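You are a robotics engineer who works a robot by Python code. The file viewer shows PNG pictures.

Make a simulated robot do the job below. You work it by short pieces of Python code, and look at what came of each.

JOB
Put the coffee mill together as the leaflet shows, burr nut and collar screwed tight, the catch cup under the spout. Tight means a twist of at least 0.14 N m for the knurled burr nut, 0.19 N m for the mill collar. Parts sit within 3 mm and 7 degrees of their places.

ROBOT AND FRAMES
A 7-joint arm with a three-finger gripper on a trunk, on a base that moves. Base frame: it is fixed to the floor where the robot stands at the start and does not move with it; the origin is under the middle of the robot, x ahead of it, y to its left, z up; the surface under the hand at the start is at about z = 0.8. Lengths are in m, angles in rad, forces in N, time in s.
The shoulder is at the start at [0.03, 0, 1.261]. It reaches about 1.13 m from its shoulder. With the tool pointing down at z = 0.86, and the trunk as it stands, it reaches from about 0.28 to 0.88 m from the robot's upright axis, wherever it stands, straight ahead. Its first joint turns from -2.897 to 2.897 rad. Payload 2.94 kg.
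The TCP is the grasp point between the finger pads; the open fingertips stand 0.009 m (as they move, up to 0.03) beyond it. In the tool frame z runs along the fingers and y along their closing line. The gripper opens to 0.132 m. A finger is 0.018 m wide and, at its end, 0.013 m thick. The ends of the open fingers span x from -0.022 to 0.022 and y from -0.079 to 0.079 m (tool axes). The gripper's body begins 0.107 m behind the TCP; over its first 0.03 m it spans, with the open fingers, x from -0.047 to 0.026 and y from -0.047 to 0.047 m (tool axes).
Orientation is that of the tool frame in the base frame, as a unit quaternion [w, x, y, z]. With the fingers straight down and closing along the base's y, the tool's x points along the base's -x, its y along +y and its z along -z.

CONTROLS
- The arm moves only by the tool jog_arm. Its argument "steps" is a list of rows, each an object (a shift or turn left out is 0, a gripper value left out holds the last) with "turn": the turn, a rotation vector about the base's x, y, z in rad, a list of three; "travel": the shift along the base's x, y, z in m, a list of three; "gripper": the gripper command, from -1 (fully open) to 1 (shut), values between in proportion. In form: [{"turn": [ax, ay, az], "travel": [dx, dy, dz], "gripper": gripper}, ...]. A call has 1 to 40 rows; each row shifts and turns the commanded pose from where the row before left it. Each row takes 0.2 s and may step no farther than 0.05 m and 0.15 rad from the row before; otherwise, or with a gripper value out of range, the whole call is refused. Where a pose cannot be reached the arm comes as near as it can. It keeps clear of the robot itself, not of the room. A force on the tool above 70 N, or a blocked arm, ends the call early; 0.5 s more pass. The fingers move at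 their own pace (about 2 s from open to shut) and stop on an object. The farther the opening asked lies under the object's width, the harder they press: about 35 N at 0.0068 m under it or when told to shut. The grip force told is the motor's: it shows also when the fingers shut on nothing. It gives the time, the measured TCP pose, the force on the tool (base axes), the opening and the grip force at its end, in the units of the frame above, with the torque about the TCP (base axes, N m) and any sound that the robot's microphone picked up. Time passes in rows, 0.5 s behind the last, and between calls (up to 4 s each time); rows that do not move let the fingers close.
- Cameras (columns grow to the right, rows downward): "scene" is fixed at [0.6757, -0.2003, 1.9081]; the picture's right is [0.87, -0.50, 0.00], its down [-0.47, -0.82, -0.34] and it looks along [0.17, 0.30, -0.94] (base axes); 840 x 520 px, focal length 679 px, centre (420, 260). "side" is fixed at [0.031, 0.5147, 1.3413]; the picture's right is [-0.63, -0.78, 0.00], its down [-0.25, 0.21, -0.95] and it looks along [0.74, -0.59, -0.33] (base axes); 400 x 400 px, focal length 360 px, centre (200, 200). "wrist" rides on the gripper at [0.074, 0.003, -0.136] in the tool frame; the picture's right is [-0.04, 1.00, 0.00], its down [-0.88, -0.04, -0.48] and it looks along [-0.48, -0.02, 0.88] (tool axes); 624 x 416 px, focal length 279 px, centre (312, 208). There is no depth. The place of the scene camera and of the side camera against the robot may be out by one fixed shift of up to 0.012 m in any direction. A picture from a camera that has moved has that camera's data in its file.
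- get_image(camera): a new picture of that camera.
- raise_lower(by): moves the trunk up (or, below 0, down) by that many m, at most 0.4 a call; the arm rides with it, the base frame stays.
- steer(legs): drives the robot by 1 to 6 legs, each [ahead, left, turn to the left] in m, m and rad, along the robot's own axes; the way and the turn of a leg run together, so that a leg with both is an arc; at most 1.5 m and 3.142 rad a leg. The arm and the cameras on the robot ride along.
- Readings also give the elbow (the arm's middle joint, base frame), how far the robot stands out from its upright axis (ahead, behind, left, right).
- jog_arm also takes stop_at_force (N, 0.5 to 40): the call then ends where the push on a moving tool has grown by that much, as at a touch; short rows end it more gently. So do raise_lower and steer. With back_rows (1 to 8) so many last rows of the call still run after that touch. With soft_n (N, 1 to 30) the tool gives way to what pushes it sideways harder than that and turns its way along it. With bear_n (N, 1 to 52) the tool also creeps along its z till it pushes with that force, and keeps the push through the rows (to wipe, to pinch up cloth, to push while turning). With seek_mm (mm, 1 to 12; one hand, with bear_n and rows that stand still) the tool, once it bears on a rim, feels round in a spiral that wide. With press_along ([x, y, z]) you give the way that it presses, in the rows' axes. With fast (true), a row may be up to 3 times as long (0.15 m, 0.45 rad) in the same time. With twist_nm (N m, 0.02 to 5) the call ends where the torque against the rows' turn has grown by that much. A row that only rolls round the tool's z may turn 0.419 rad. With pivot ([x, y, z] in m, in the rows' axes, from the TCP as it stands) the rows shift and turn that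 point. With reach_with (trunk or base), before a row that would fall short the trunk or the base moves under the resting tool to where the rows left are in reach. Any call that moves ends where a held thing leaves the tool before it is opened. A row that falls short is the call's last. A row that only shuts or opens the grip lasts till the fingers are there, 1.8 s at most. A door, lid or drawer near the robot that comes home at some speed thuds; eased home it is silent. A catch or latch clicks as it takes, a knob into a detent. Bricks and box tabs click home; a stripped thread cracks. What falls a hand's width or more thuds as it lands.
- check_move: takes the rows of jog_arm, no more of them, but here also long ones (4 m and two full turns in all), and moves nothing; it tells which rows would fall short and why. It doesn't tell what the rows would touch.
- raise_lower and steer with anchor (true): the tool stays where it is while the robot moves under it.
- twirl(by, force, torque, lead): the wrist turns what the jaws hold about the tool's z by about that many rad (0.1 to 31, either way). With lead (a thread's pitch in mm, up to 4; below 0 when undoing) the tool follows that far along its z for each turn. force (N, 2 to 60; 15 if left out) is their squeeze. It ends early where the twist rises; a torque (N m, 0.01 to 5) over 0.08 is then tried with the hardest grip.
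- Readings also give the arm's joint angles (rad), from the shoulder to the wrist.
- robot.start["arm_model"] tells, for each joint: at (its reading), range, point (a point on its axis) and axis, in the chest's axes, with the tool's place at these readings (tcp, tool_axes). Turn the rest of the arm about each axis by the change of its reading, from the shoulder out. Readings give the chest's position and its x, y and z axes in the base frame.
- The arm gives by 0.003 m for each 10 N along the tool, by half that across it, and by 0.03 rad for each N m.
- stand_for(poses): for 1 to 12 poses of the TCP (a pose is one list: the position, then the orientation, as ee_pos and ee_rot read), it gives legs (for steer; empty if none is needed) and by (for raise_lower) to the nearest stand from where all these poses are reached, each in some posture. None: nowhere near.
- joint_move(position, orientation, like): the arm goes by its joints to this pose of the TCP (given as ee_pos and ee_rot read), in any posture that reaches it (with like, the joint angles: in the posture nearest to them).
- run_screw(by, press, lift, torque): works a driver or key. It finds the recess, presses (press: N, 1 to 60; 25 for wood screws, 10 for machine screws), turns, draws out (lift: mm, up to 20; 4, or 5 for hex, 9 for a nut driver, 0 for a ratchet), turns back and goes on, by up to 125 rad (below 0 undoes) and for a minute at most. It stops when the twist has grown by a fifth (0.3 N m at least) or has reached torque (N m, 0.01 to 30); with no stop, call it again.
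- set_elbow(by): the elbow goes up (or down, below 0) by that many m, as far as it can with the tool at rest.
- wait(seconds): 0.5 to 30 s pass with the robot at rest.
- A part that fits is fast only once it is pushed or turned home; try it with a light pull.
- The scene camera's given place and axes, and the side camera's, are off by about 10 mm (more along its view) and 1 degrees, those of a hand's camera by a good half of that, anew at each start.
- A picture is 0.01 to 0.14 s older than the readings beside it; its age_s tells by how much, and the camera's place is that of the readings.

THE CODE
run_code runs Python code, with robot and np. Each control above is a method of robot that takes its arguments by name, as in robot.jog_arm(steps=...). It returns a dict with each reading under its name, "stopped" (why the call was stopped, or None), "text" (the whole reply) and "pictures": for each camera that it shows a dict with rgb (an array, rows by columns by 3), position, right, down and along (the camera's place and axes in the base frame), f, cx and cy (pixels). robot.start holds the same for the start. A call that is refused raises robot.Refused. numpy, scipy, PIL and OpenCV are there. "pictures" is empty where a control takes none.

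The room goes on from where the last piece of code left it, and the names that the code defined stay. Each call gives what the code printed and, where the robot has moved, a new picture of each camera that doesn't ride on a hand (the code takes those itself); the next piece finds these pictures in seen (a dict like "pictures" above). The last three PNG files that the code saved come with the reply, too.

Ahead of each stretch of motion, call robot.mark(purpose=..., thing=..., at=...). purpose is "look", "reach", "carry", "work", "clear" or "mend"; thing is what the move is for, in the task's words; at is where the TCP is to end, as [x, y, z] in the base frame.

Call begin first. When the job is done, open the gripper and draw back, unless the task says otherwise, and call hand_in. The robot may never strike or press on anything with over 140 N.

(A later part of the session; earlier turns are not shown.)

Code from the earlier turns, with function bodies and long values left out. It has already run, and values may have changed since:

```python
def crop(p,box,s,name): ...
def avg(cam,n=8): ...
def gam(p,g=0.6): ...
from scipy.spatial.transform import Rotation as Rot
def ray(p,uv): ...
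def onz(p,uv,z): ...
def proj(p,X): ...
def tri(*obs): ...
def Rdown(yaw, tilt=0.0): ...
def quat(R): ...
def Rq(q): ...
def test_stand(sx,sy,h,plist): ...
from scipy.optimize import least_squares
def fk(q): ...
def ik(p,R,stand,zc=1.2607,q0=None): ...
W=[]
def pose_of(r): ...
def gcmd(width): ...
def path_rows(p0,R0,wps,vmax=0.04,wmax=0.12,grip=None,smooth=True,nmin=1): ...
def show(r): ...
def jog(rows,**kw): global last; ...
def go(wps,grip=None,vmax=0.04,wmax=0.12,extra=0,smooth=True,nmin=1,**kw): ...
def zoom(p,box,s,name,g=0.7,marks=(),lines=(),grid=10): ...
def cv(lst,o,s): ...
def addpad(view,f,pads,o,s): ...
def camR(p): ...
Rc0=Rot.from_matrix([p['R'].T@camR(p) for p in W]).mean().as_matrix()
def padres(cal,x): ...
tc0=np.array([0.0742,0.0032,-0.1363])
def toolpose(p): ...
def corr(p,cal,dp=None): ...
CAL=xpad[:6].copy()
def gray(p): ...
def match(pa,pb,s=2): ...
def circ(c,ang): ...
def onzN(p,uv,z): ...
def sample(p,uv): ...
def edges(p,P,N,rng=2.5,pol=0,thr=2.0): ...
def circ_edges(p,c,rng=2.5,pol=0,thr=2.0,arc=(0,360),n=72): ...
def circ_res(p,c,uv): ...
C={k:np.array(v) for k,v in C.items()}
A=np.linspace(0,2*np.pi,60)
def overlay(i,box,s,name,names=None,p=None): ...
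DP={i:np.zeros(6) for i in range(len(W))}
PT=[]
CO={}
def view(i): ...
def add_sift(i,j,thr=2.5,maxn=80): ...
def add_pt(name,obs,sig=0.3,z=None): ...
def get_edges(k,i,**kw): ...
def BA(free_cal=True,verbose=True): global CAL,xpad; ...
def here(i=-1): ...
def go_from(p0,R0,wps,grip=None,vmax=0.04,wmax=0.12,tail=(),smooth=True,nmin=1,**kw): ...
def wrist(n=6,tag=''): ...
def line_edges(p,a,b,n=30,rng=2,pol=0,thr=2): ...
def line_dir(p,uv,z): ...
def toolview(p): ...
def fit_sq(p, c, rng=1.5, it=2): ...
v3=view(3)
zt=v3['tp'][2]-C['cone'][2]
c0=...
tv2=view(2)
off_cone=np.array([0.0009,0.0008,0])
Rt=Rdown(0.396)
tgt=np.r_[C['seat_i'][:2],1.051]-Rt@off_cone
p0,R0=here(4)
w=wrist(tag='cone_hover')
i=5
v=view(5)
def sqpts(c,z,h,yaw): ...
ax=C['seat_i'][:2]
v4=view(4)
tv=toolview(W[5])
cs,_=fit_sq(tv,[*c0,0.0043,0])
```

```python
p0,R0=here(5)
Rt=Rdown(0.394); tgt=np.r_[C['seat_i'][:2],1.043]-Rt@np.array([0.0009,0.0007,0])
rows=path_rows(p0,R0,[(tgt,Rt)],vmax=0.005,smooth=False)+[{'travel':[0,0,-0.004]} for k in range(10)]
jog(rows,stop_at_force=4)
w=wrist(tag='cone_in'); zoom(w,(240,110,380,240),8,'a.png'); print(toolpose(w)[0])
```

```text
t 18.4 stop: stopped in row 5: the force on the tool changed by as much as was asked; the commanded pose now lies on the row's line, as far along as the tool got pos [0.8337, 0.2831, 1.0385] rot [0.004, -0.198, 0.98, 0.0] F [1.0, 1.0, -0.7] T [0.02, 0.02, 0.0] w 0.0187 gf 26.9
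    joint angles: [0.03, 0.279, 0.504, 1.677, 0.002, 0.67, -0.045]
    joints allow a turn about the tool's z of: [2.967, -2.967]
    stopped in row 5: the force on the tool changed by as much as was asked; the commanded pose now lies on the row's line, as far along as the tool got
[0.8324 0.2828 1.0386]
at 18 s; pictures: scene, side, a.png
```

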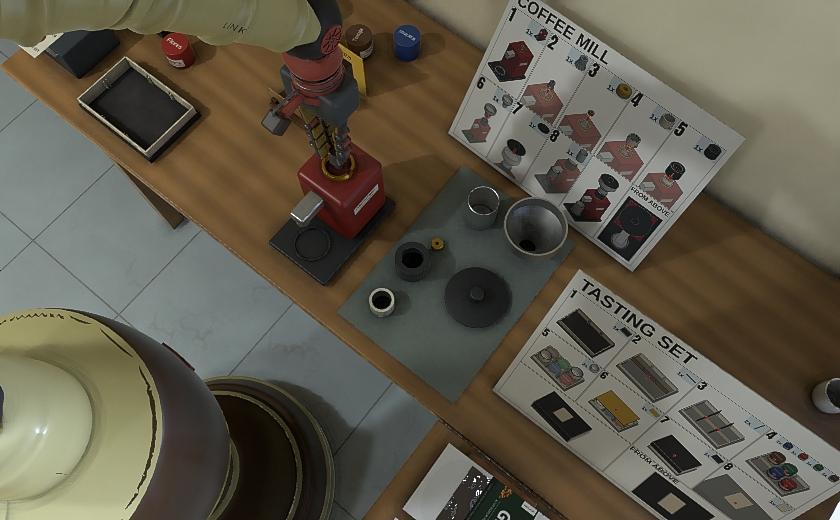

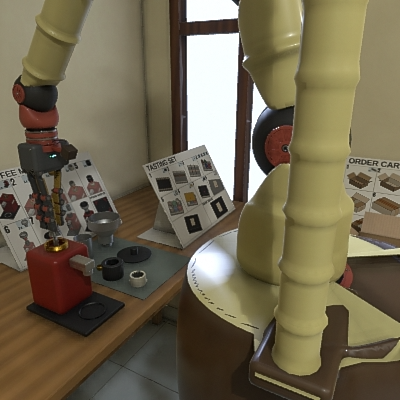

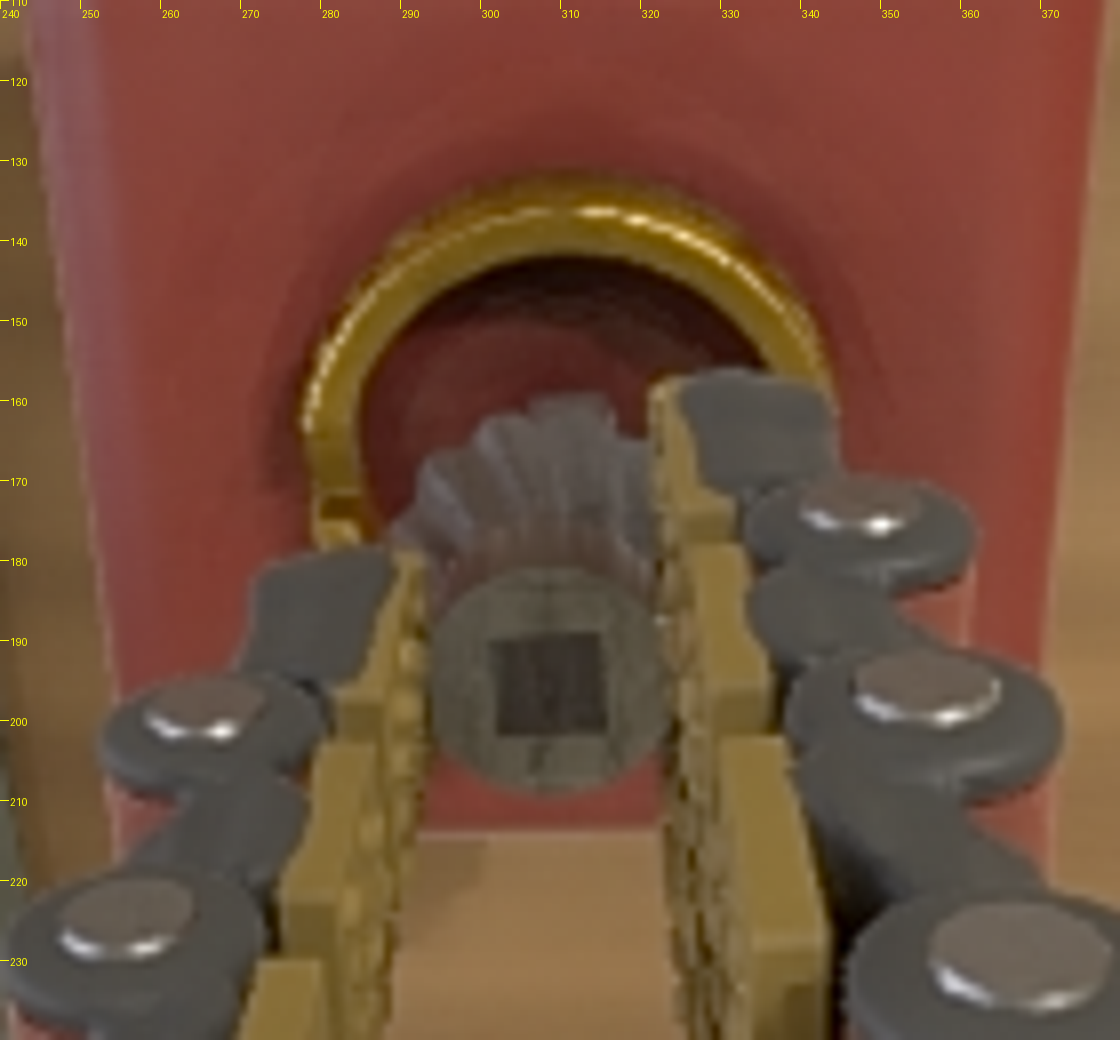

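```python
def locate(i,circles,refs=(),it=3,verbose=True,prior=(0.002,0.0006)):
    """resection of view i; circles: list of (name,kwargs); refs: views whose mapped points are tracked"""
    DP.setdefault(i,np.zeros(6))
    P3=[];P2=[]
    for j in refs:
        L=[(t['X'],u) for t in PT for (k,u) in t['obs'] if k==j and 'name' not in t]
        if not L: continue
        U=np.array([u for X,u in L]);X3=np.array([X for X,u in L])
        g,h=match(W[j],W[i])
        for u,v_ in zip(g,h):
            d=np.linalg.norm(U-u,axis=1)
            if d.min()<0.05:
                X=X3[d.argmin()]
                if np.linalg.norm(proj(view(i),X)-v_)<5: P3.append(X);P2.append(v_)
    P3=np.array(P3).reshape(-1,3);P2=np.array(P2).reshape(-1,2)
    for n in range(it):
        E=[]
        for k,kw in circles:
            kw=dict(kw);kw.setdefault('rng',3.0 if n==0 else 1.5);E.append((k,circ_edges(view(i),C[k],**kw)))
        def f(x):
            v=corr(W[i],CAL,x);o=[x[:3]/prior[0],x[3:]/prior[1]]+[circ_res(v,C[k],e)/0.5 for k,e in E]
            if len(P3): o.append(((proj(v,P3)-P2)/0.6).ravel())
            return np.concatenate(o)
        r=least_squares(f,DP[i],loss='soft_l1',x_scale=0.001);DP[i]=r.x
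    v=view(i)
    if verbose: print('view',i,'dp',DP[i],'pts',len(P3),[(k,len(e),round(float(np.sqrt(np.mean(circ_res(v,C[k],e)**2))),2)) for k,e in E if len(e)],'tp',v['tp'])
    return v
MATC=[('ring_o',dict(pol=-1,thr=5)),('ring_i',dict(pol=1,arc=(100,330))),('lid',dict(pol=1,arc=(-130,50))),('hopper',dict(pol=1))]
SEAT=[('seat_i',dict(pol=1,thr=5,arc=(135,278)))]
v=locate(6,MATC+SEAT,refs=(5,))
print('cone bottom centre',v['tp']+v['tR']@[cs[0],cs[1],0.047],ax, Rot.from_matrix(v['tR']@Rdown(0.394).T).as_rotvec())
```

```text
view 6 dp [-0.0001  0.0008  0.0012  0.0001  0.0006 -0.0002] pts 97 [('ring_o', 71, 0.12), ('ring_i', 72, 0.15), ('lid', 72, 0.2), ('hopper', 70, 0.16), ('seat_i', 71, 0.15)] tp [0.8324 0.2834 1.0384]
cone bottom centre [0.8315 0.2838 0.9914] [0.8316 0.2851] [-0.     -0.0033  0.0025]
at 18 s; pictures: none, as the robot has not moved
```

```python
rows=[{'travel':[0.0001,0.0013,0.0005]},{}]+[{'travel':[0,0,-0.003]} for k in range(11)]
jog(rows,stop_at_force=4)
w=wrist(tag='cone_in2'); zoom(w,(240,110,380,240),8,'a.png'); print(toolpose(w)[0])
v=locate(len(W)-1,MATC+SEAT,refs=(5,))
print('cone bottom centre',v['tp']+v['tR']@[cs[0],cs[1],0.047],ax, Rot.from_matrix(v['tR']@Rdown(0.394).T).as_rotvec())
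```

```text
t 21.3 stop: None pos [0.8316, 0.2841, 1.0069] rot [0.0, -0.197, 0.98, 0.0] F [-2.3, -0.5, 0.1] T [-0.02, 0.11, -0.04] w 0.0187 gf 26.5
    joint angles: [0.028, 0.325, 0.529, 1.66, 0.0, 0.625, -0.042]
    joints allow a turn about the tool's z of: [2.967, -2.967]
[0.8315 0.2846 1.007 ]
view 7 dp [0.0001 0.0011 0.0008 0.0009 0.0001 0.    ] pts 59 [('ring_o', 66, 0.18), ('ring_i', 72, 0.15), ('lid', 71, 0.15), ('hopper', 69, 0.22), ('seat_i', 51, 0.32)] tp [0.8324 0.2847 1.0071]
cone bottom centre [0.8312 0.2848 0.9601] [0.8316 0.2851] [-0.0031  0.0021  0.0021]
at 21 s; pictures: scene, side, a.png
```

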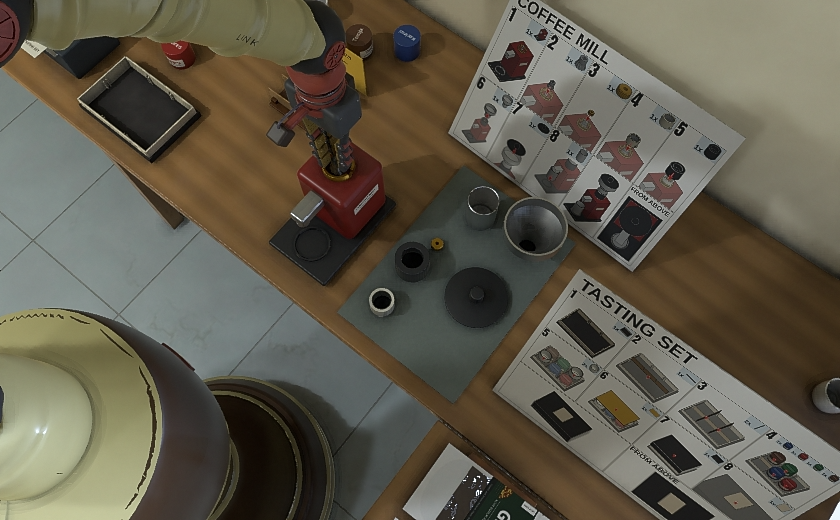

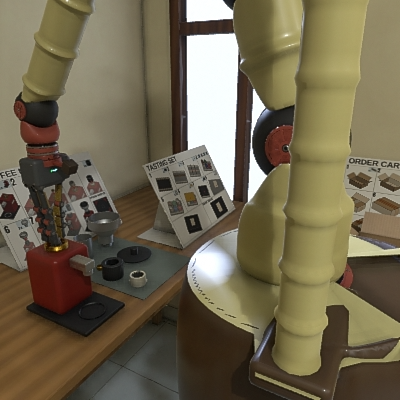

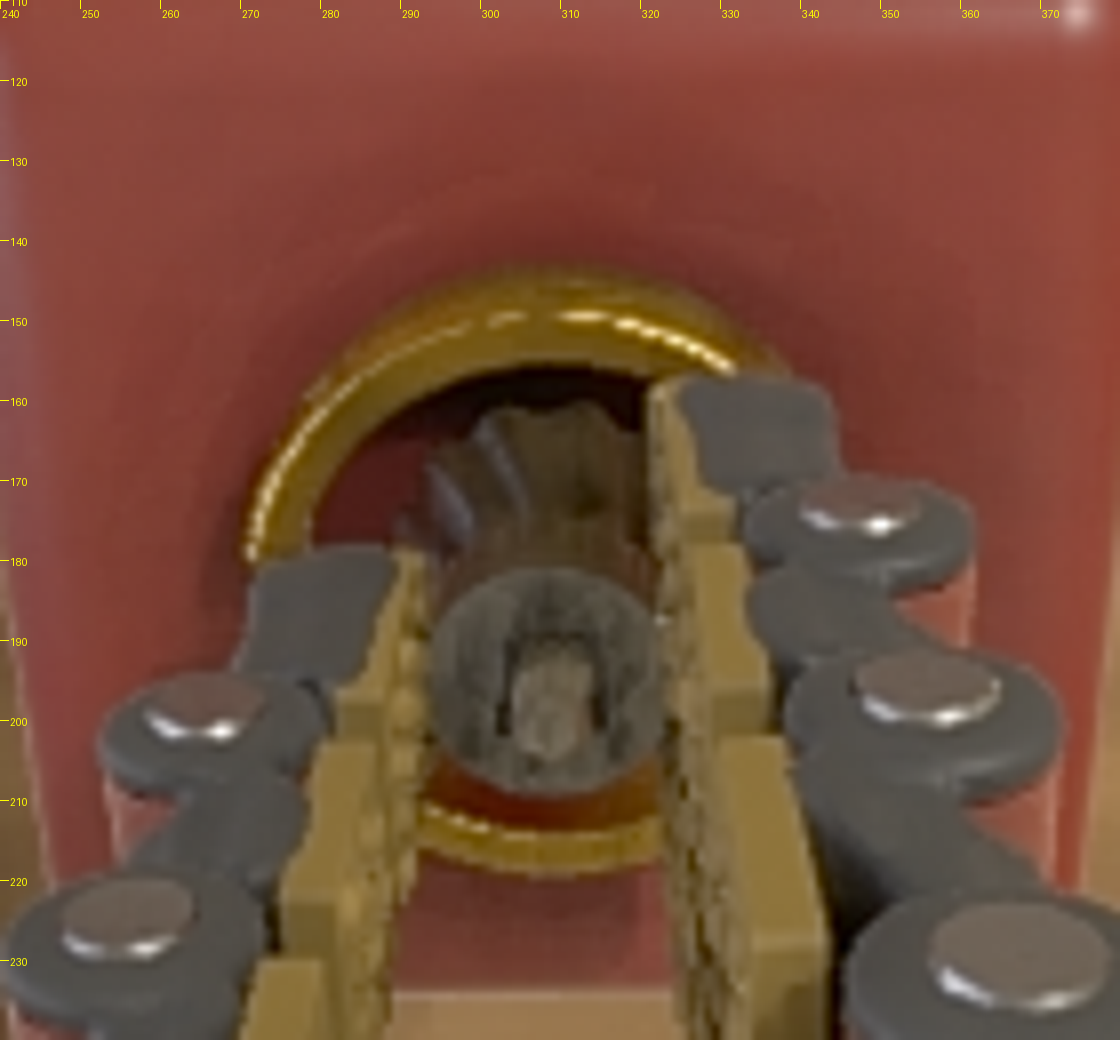

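```python
robot.mark(purpose='work',thing='cone burr',at=[0.832,0.285,1.003])
jog([{'travel':[-0.0003,0,-0.002]}]+[{'travel':[0,0,-0.002]} for k in range(5)],stop_at_force=8)
w=wrist(tag='cone_home'); zoom(w,(240,110,380,240),8,'a.png'); print(toolpose(w)[0])
v=locate(len(W)-1,MATC+[('seat_i',dict(pol=1,thr=5,arc=(185,265)))],refs=(5,))
```

```text
t 22.6 stop: stopped in row 4: the force on the tool changed by as much as was asked; the commanded pose now lies on the row's line, as far along as the tool got pos [0.8324, 0.2842, 1.0066] rot [0.0, -0.197, 0.98, 0.0] F [-1.8, -0.1, -0.6] T [0.02, 0.06, 0.01] w 0.0184 gf 26.8
    joint angles: [0.026, 0.326, 0.529, 1.66, 0.0, 0.623, -0.04]
    joints allow a turn about the tool's z of: [2.967, -2.967]
    stopped in row 4: the force on the tool changed by as much as was asked; the commanded pose now lies on the row's line, as far along as the tool got
[0.8318 0.2841 1.006 ]
view 8 dp [-0.0008 -0.0002  0.0001  0.0004  0.001   0.0001] pts 57 [('ring_o', 65, 0.16), ('ring_i', 72, 0.17), ('lid', 71, 0.2), ('hopper', 66, 0.22), ('seat_i', 72, 0.14)] tp [0.8323 0.285  1.0061]
at 23 s; pictures: scene, side, a.png
```

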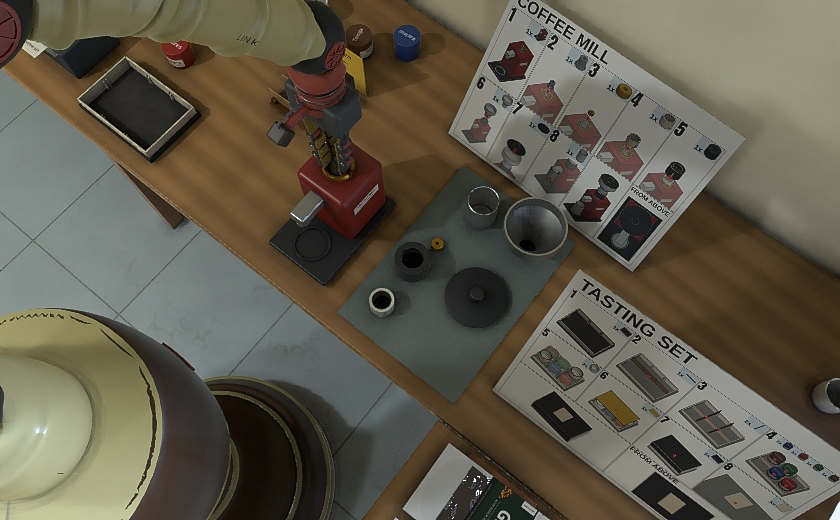

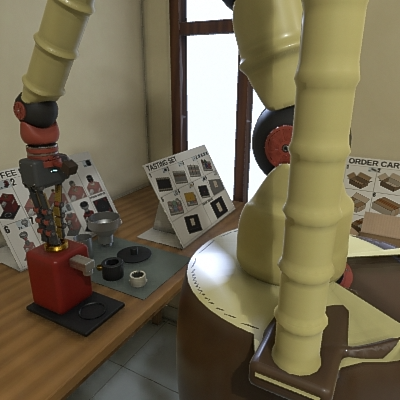

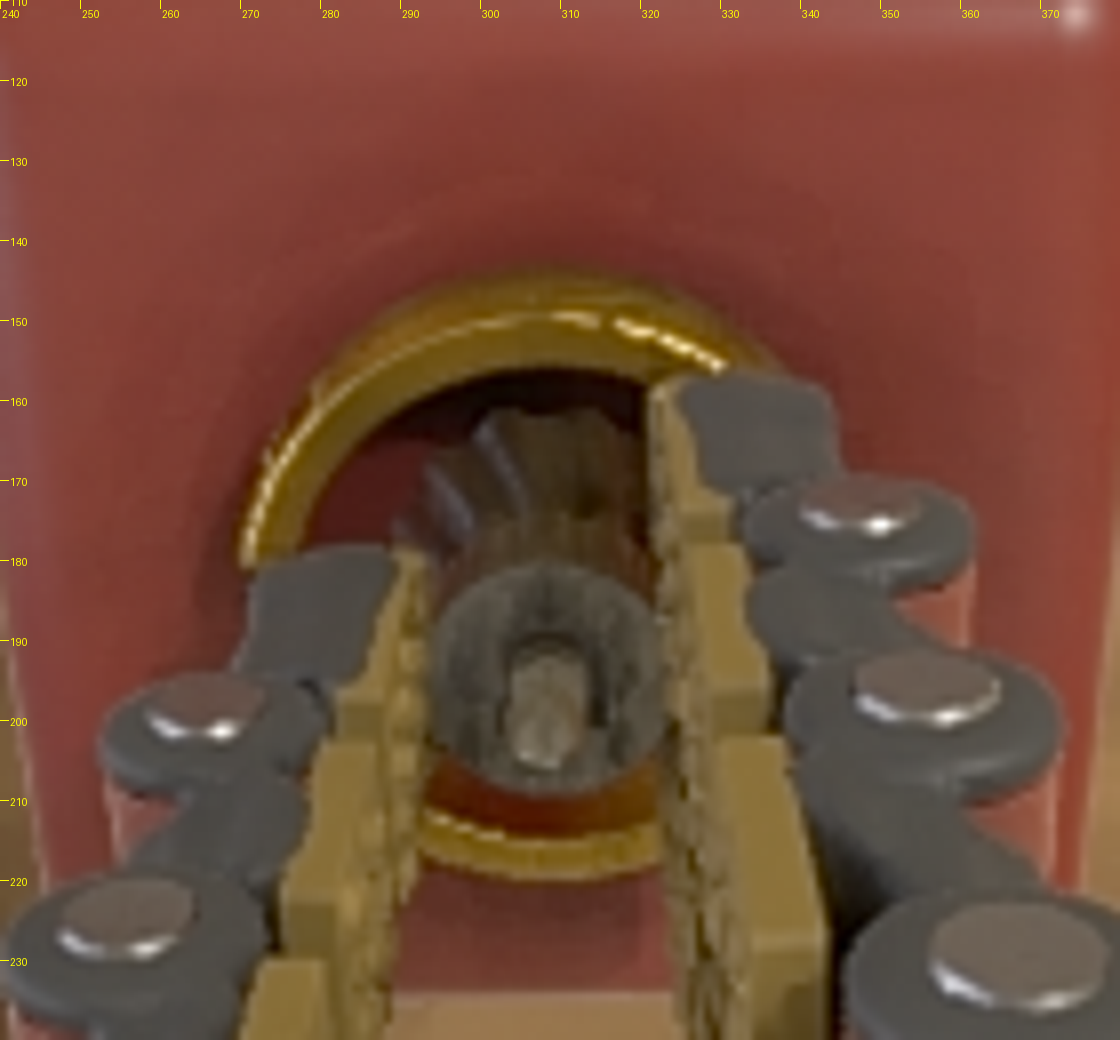

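```python
robot.mark(purpose='clear',thing='cone burr',at=[0.832,0.285,1.05])
p0,R0=here()
jog([{'gripper':gcmd(0.036)}])
robot.mark(purpose='reach',thing='burr nut',at=[0.9335,0.1431,0.834])
go_from(p0,R0,[([0.833,0.284,1.062],None),([0.915,0.165,1.045],Rdown(0.25)),([0.9335,0.1428,0.96],Rdown(0.17)),([0.9335,0.1428,0.872],Rdown(0.17))],vmax=0.035)
w=wrist(tag='nut_near'); crop(w,(0,0,624,416),2,'a.png'); i=len(W)-1; DP[i]=np.zeros(6)
overlay(i,(240,110,380,240),8,'b.png',p=view(i))
```

```text
t 23.7 stop: None pos [0.8332, 0.2838, 1.0067] rot [0.0, -0.197, 0.98, 0.0] F [0.5, 0.4, -0.6] T [0.0, 0.0, 0.03] w 0.0357 gf 0.1
    mean force: [-1.14, -0.06, 0.59]
    joint angles: [0.028, 0.326, 0.531, 1.66, -0.002, 0.621, -0.04]
    joints allow a turn about the tool's z of: [2.967, -2.967]
t 27.5 stop: None pos [0.9327, 0.1398, 0.8728] rot [0.0, -0.083, 0.997, 0.001] F [-0.1, 0.8, 0.4] T [0.01, 0.01, -0.02] w 0.0357 gf 0.1
    joint angles: [0.307, 0.663, 0.546, 1.389, 0.009, 0.538, -0.098]
    joints allow a turn about the tool's z of: [2.967, -2.793]
at 27 s; pictures: scene, side, a.png, b.png
```

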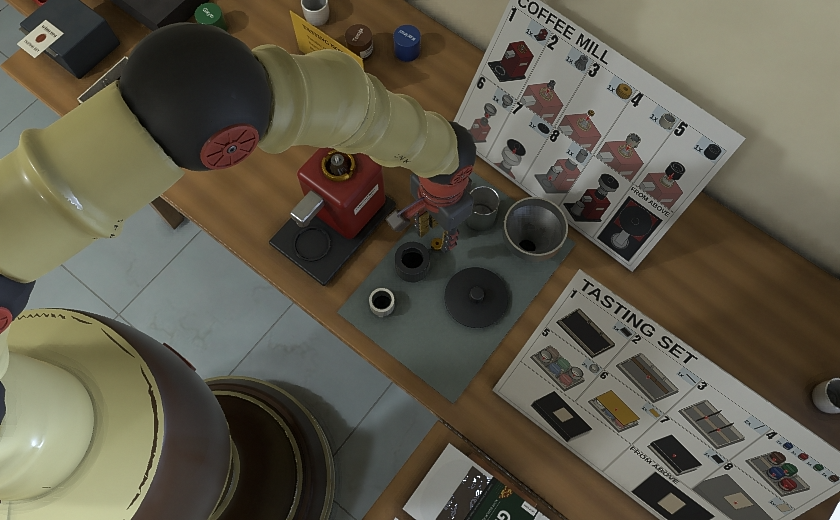

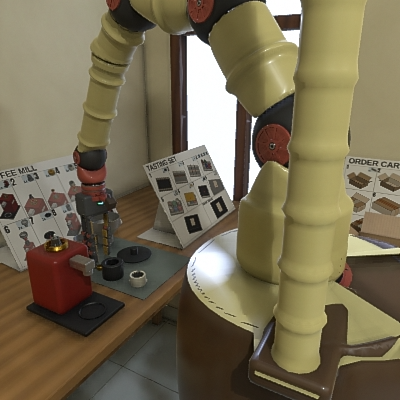

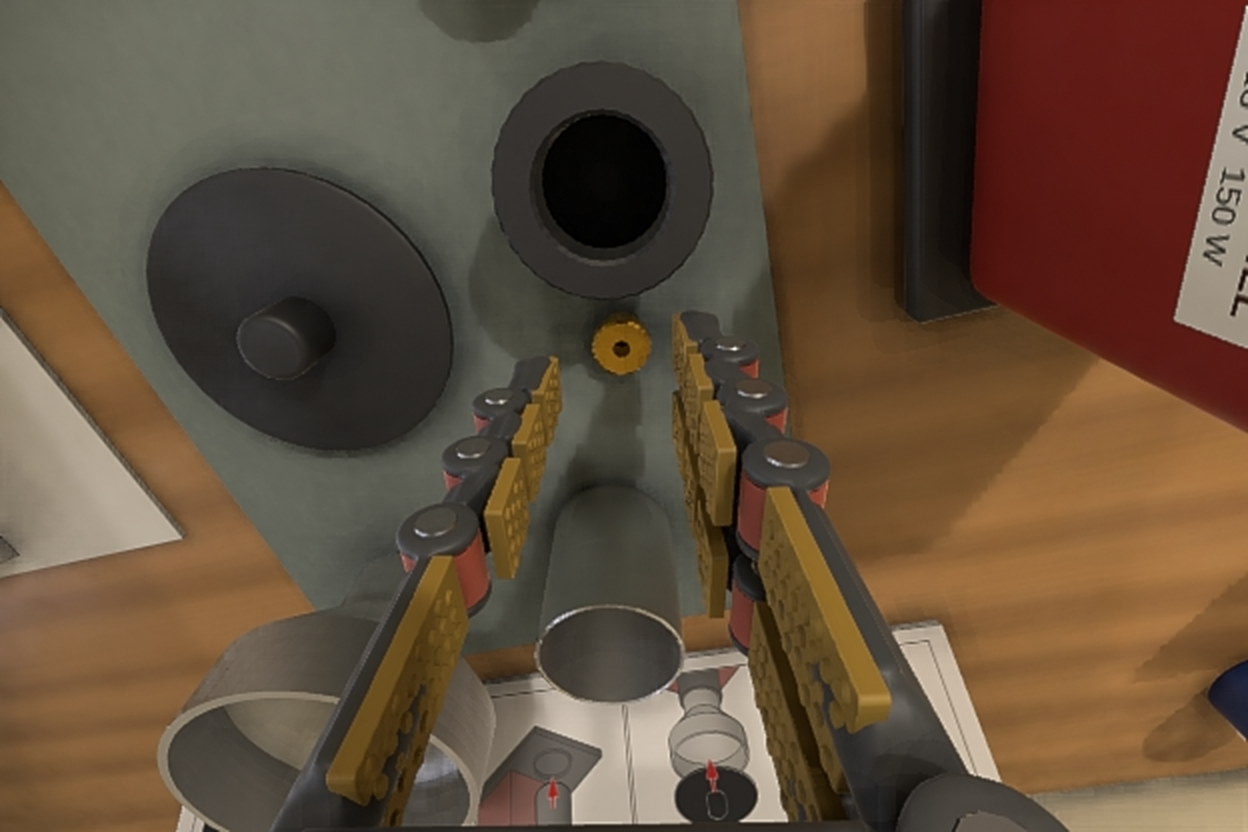

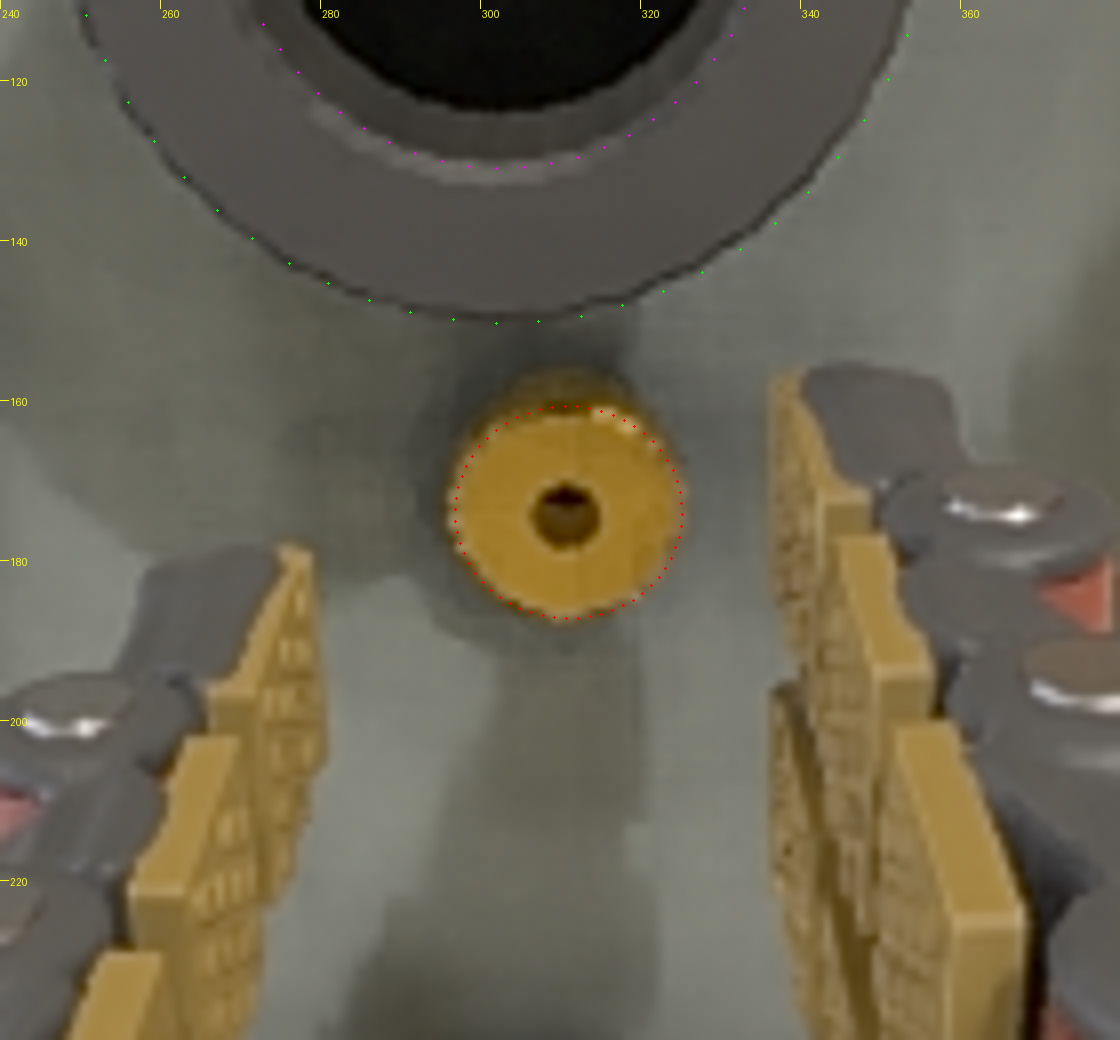

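```python
i=9
v=locate(i,[('lid',dict(pol=1,arc=(-130,50))),('collar_o',dict(pol=1,thr=3)),('collar_i',dict(pol=1,thr=3,arc=(110,290)))])
for k in (6,7,8): DP.pop(k,None)
add_sift(4,9,3,60)
C['nut'][:3]=[t for t in PT if t.get('name')=='nut'][0]['X']; C['nut'][3]=0.011
C['nut_h']=np.r_[C['nut'][:3],0.0031]
C['cup']=np.array([1.031,0.151,0.875,0.0255])
print(tri((view(9),(305,327)),(view(4),(224.5,220)),(view(5),(167,232.5)),(view(0),(338.8,241))))
C['cup'][:3]=tri((view(9),(305,326)),(view(4),(224.5,220)),(view(5),(167,232.3)),(view(0),(338.8,241)))[0]
for it in range(2):
    get_edges('lid',i,pol=1,rng=1.5,arc=(-130,50));get_edges('collar_o',i,pol=1,thr=3,rng=1.5);get_edges('collar_i',i,pol=1,thr=3,rng=1.5,arc=(110,290))
    for j in (3,4,5,9): get_edges('nut_h',j,pol=1,rng=1.5,thr=4,n=24)
    for j in (0,4,5,9): get_edges('cup',j,pol=1,rng=2,thr=4)
    BA(verbose=it==1)
C['nut'][:3]=C['nut_h'][:3]
overlay(9,(60,20,380,400),3.4,'a.png',p=view(9))
v=view(9);print(v['tp'],Rot.from_matrix(v['tR']@Rdown(0.17).T).as_rotvec())
zoom(W[9],(285,145,335,195),18,'b.png',lines=[proj(v,circ(C['nut_h'],A)),proj(v,circ(C['nut'],A)),proj(v,circ([*C['nut'][:2],0.802,0.011],A))])
```

```text
view 9 dp [ 0.0002 -0.0022  0.0013 -0.      0.0007 -0.0003] pts 0 [('lid', 72, 0.21), ('collar_o', 69, 0.36), ('collar_i', 40, 0.61)] tp [0.9332 0.1414 0.8725]
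sift 4 9 8
(array([1.028 , 0.1513, 0.8713]), [array([-0.2,  0.7]), array([0.5, 0.2]), array([-0.3,  0.1]), array([-0.1, -0.4])])

CAL [ 0.0052 -0.0065 -0.0073  0.0029  0.0027  0.0034] sd [0.0013 0.0015 0.0017 0.0004 0.0003 0.0009]
pad [0.0087 0.013  0.0304 0.0011 0.0252 0.0314 0.0514 0.0577 0.0772 0.029 ]
ring_o 0 72 0.26; ring_i 0 72 0.19; ring_o 1 71 0.27; ring_i 1 72 0.13; ring_o 2 71 0.22; ring_i 2 72 0.18; lid 0 69 0.15; lid 1 69 0.17; lid 2 72 0.17; cone 1 72 0.22; cone 2 72 0.27; hopper 0 72 0.31; hopper 1 72 0.15; ring_o 3 72 0.19; ring_i 3 72 0.2; ring_o 4 71 0.24; ring_i 4 72 0.16; lid 4 72 0.18; lid 3 72 0.25; hopper 4 72 0.12; seat_i 4 71 0.13; seat_i 1 63 0.24; collar_i 0 72 0.25; collar_o 0 60 0.48; collar_i 2 71 0.74; collar_o 2 67 0.38; collar_i 3 72 0.33; collar_o 3 72 0.3; collar_i 4 72 0.59; collar_o 4 61 0.32; ring_o 5 72 0.16; ring_i 5 72 0.14; lid 5 67 0.19; hopper 5 72 0.16; seat_i 5 82 0.14; lid 9 72 0.17; collar_o 9 69 0.2; collar_i 9 47 0.42; nut_h 3 24 0.13; nut_h 4 24 0.11; nut_h 5 24 0.12; nut_h 9 24 0.13; cup 0 69 0.37; cup 4 69 0.51; cup 5 71 0.27; cup 9 71 0.41; 
CAL [ 0.0051 -0.006  -0.0074  0.0028  0.0027  0.0033] sd [0.0013 0.0015 0.0017 0.0004 0.0003 0.0009]
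pad [0.0087 0.013  0.0304 0.0011 0.0253 0.0314 0.0514 0.0578 0.0773 0.0286]
0 high [-0.0004 -0.0011 -0.0007 -0.0002 -0.0003 -0.    ]
1 cone_mid [-0.002  -0.0003  0.0015 -0.0003 -0.     -0.0005]
2 cone_near [-0.0004  0.0017 -0.0011  0.0001  0.0003  0.0006]
3 cone_grip [ 0.0011 -0.0011  0.0003 -0.     -0.0001 -0.0002]
4 mill_1 [ 0.0005 -0.      0.0002 -0.0003 -0.0011  0.0005]
5 cone_hover [ 0.0008 -0.0004 -0.0002  0.0009  0.0003 -0.0003]
9 nut_near [0.0009 0.0014 0.0006 0.     0.0006 0.0001]
collar_i [0.8767 0.1307 0.8452 0.0183] [0.0006 0.0004 0.001  0.0001]
collar_o [0.8767 0.1308 0.8452 0.0298] [0.0006 0.0004 0.001  0.0001]
cone [ 0.837  -0.0358  0.8285  0.0101] [0.0007 0.0004 0.0017 0.0001]
cup [1.0278 0.1514 0.8727 0.0251] [0.0007 0.0005 0.001  0.0001]
hopper [1.0685 0.0599 0.9021 0.0487] [0.0007 0.0005 0.001  0.0001]
lid [0.9417 0.0262 0.8098 0.0539] [0.0006 0.0004 0.001  0.0001]
nut_h [0.9337 0.1431 0.8133 0.0031] [0.0006 0.0005 0.001  0.0001]
ring_i [0.7976 0.0963 0.8302 0.0165] [0.0005 0.0004 0.001  0.    ]
ring_o [0.7976 0.0963 0.8301 0.0211] [0.0005 0.0004 0.001  0.    ]
seat_i [0.8315 0.2848 0.9709 0.0211] [0.0006 0.0005 0.001  0.0001]
matFR [ 0.8144 -0.1071  0.8061]
matFL [0.724  0.1229 0.8019]
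cone [ 0.8371 -0.0358  0.8273]
notchR_far_in [0.8437 0.2671 0.9707]
notchR_near_in [0.8351 0.2637 0.9709]
nut [0.9333 0.1429 0.8132]
[0.9332 0.1413 0.8729] [ 0.0029  0.0017 -0.0058]
at 27 s; pictures: a.png, b.png
```

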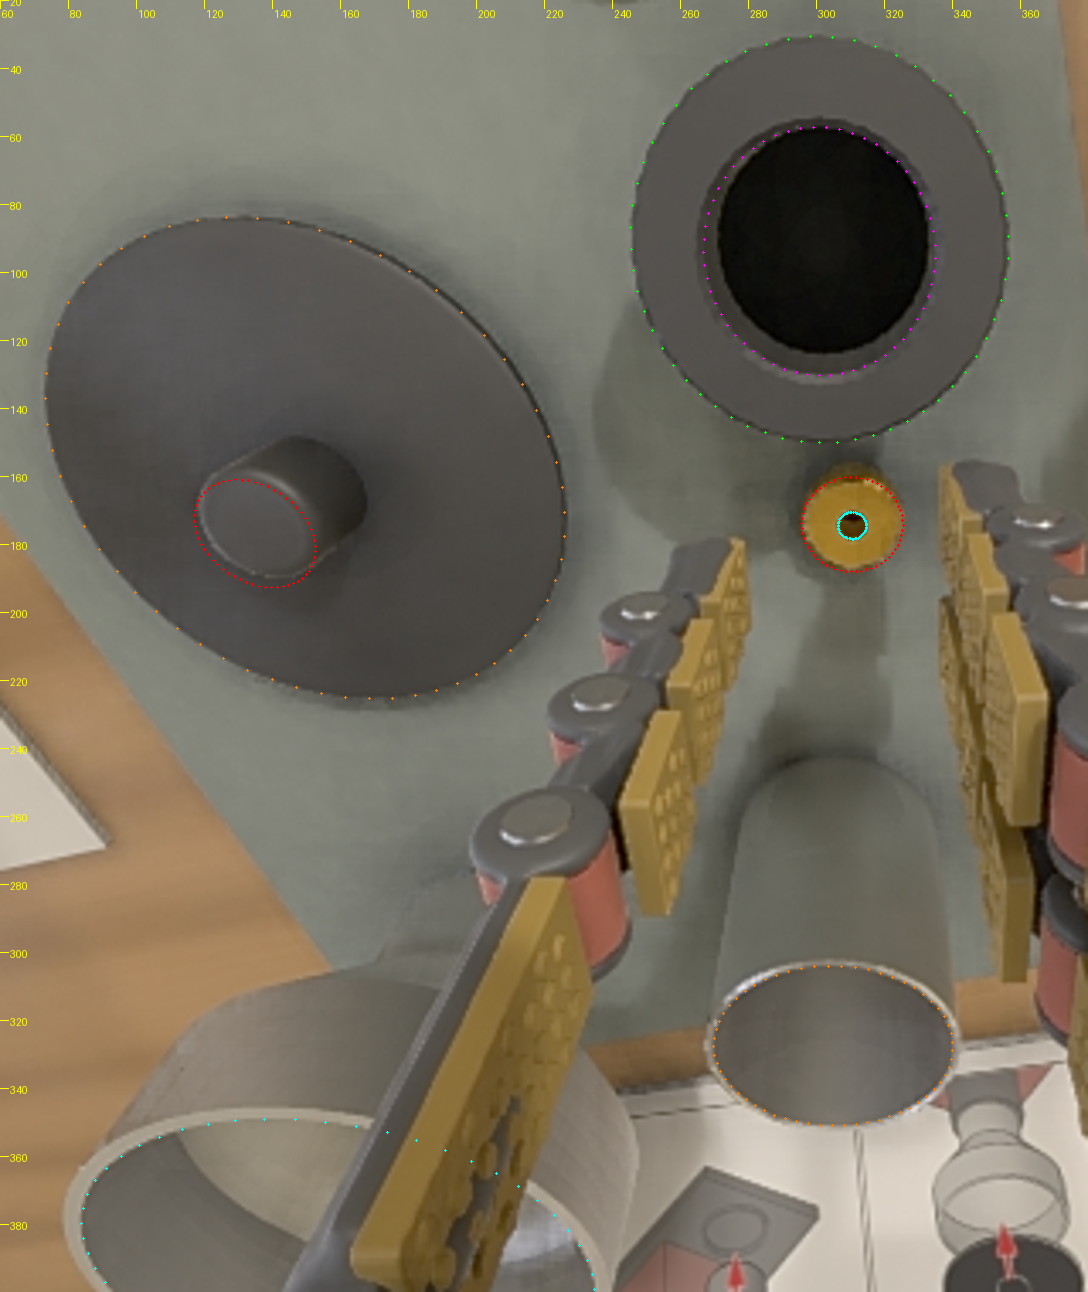

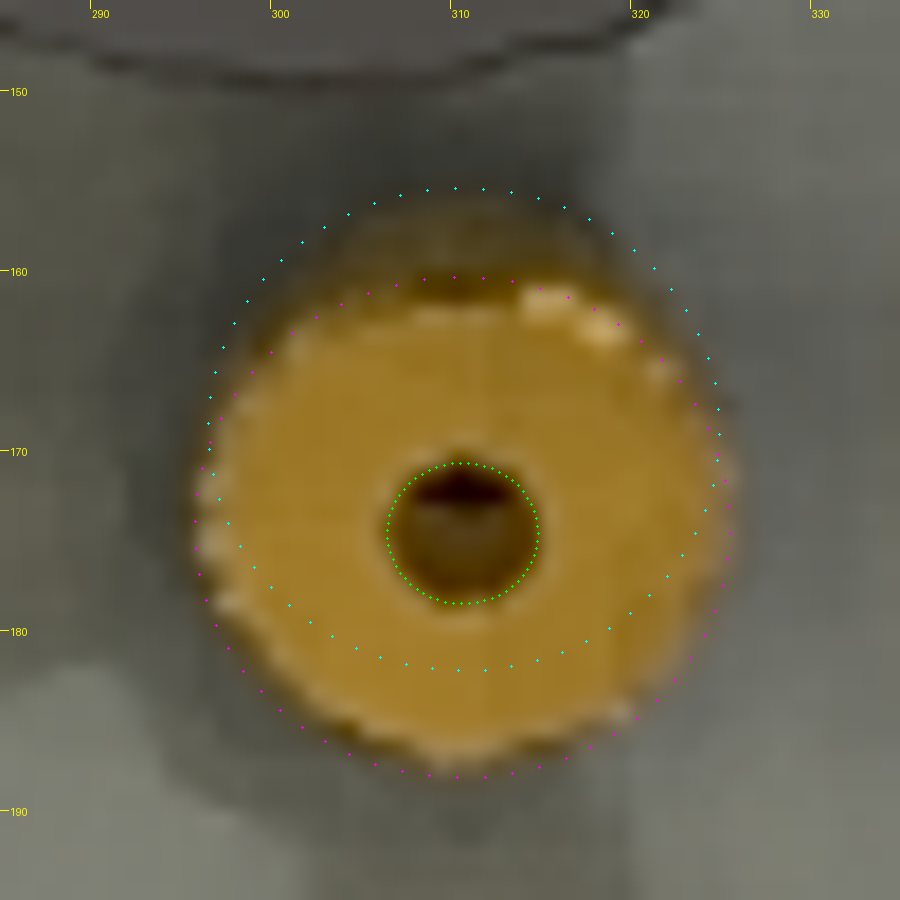

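```python
p0,R0=view(9)['tp'],view(9)['tR']
Rt=Rdown(0.17); tgt=np.r_[C['nut_h'][:2],0.8342]-Rt@np.array([0.0004,0.0005,0])
go_from(p0,R0,[(tgt,Rt)],vmax=0.014,tail=[{},{'gripper':gcmd(0.0145)},{}])
w=wrist(tag='nut_grip'); i=len(W)-1
v=locate(i,[('lid',dict(pol=1,arc=(-130,50))),('collar_o',dict(pol=1,thr=3)),('cup',dict(pol=1,thr=4))])
zoom(w,(260,130,360,240),10,'a.png',lines=[proj(v,circ(C['nut_h'],A)),proj(v,circ(C['nut'],A))])
```

```text
t 30.4 stop: None pos [0.9354, 0.1431, 0.8338] rot [0.001, -0.087, 0.996, 0.0] F [-0.5, -0.3, 0.1] T [-0.02, 0.01, -0.03] w 0.0208 gf 27.1
    mean force: [0.04, 0.05, 0.08]
    joint angles: [0.304, 0.737, 0.559, 1.342, 0.002, 0.497, -0.096]
    joints allow a turn about the tool's z of: [2.967, -2.793]
view 10 dp [ 0.001   0.0022 -0.0002  0.0007 -0.      0.0004] pts 0 [('lid', 72, 0.18), ('collar_o', 63, 0.23), ('cup', 69, 0.41)] tp [0.9352 0.143  0.8336]
at 30 s; pictures: scene, side, a.png
```

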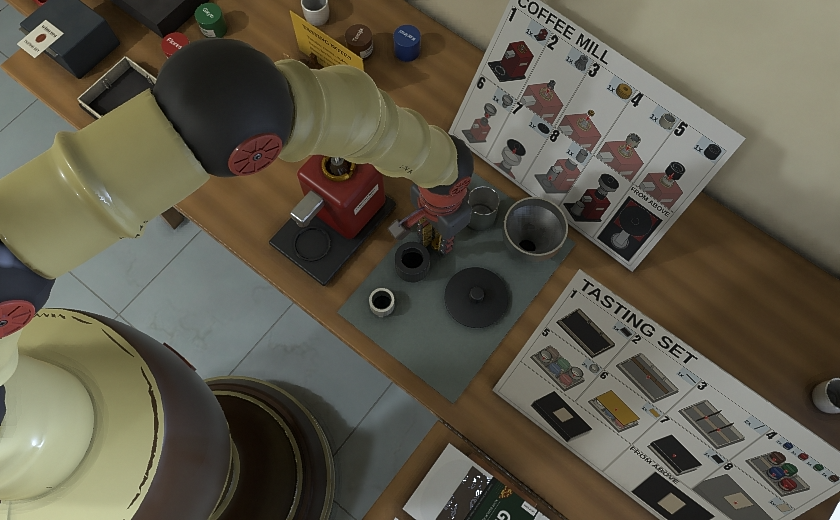

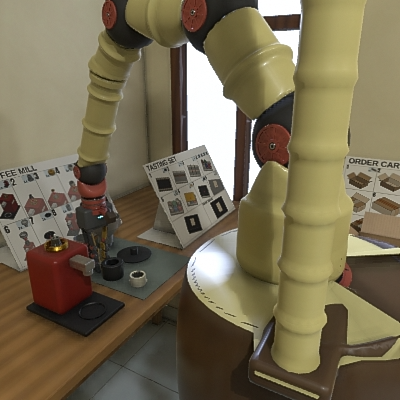

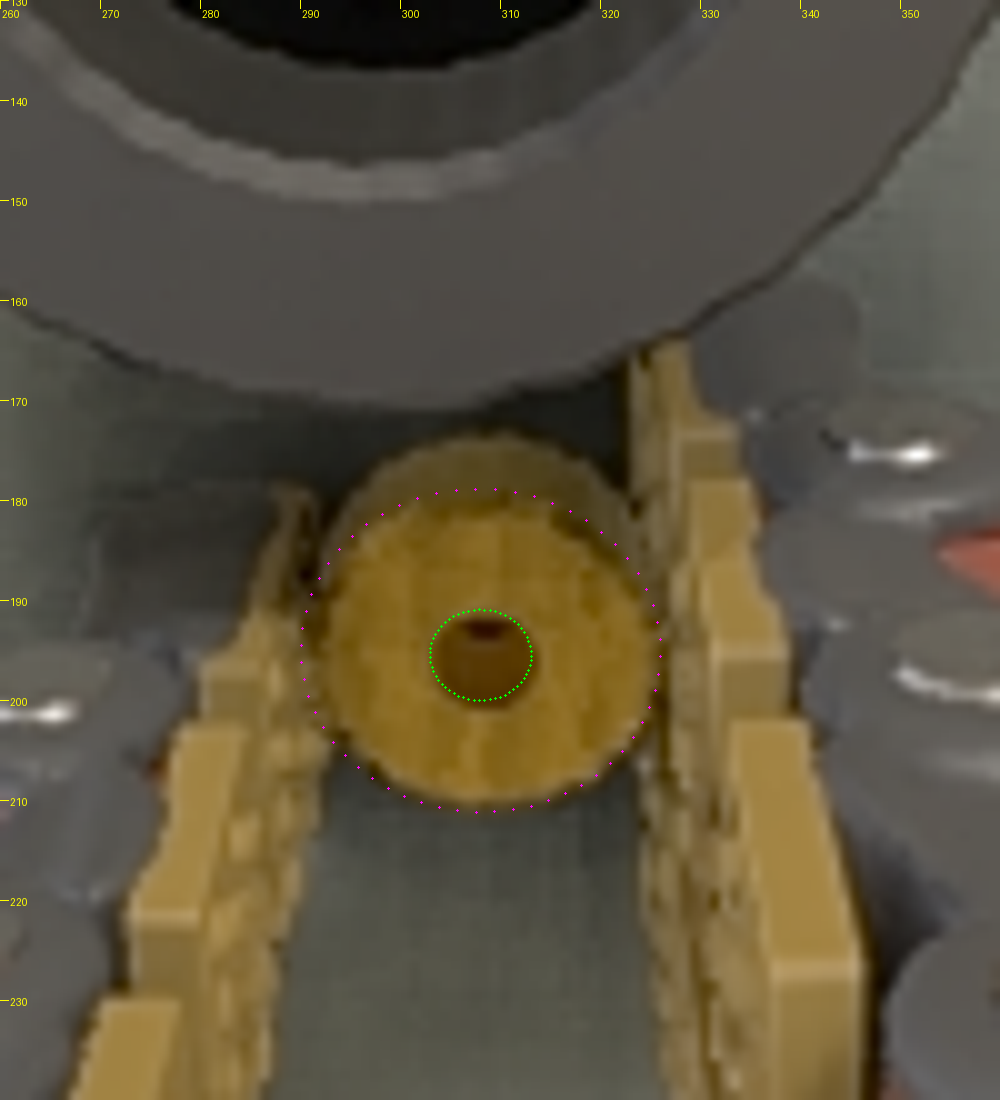

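```python
def fit_circ(p,c,free=(0,1,3),it=3,**kw):
    c=np.array(c,float);free=list(free)
    for n in range(it):
        e=circ_edges(p,c,**kw)
        def f(x):
            cc=c.copy();cc[free]=x;return circ_res(p,cc,e)
        r=least_squares(f,c[free],x_scale=0.001,loss='soft_l1',f_scale=0.4);c[free]=r.x
    return c,round(float(np.sqrt(np.mean(r.fun**2))),2),len(e)
zn=v['tp'][2]-C['nut_h'][2]; tv=toolview(W[10]); cn,e_,n_=fit_circ(tv,[*onz(tv,(308.4,196),zn),0.0031],pol=1,rng=1.5,n=30); print(cn,e_)
robot.mark(purpose='carry',thing='burr nut',at=[0.8315,0.2848,1.023])
p0,R0=v['tp'],v['tR']
Rt=Rdown(2.75); tgt=np.r_[C['seat_i'][:2],1.036]-Rt@np.r_[cn[:2],0]
go_from(p0,R0,[([0.935,0.143,0.90],None),([0.925,0.155,1.04],Rdown(0.95)),([0.88,0.22,1.075],Rdown(1.7)),([tgt[0]+0.002,tgt[1]-0.003,1.065],Rdown(2.45)),(tgt,Rt)],vmax=0.035,wmax=0.135)
w=wrist(tag='nut_hover'); crop(w,(0,0,624,416),2,'a.png'); i=len(W)-1; DP[i]=np.zeros(6)
overlay(i,(240,110,380,240),8,'b.png',p=view(i),names=['seat_i'])
print(tgt,toolpose(w)[0])
```

```text
[0.0008 0.0006 0.0203 0.0033] 0.13
t 36.2 stop: None pos [0.8319, 0.2859, 1.0365] rot [0.0, 0.981, -0.196, -0.004] F [-0.3, 0.4, -0.3] T [0.0, 0.01, 0.03] w 0.0208 gf 27.1
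    joint angles: [0.026, 0.274, 0.531, 1.651, 0.007, 0.686, -2.398]
    joints allow a turn about the tool's z of: [5.411, -0.524]
[0.831  0.2857 1.036 ] [0.8307 0.286  1.0372]
at 36 s; pictures: scene, side, a.png, b.png
```

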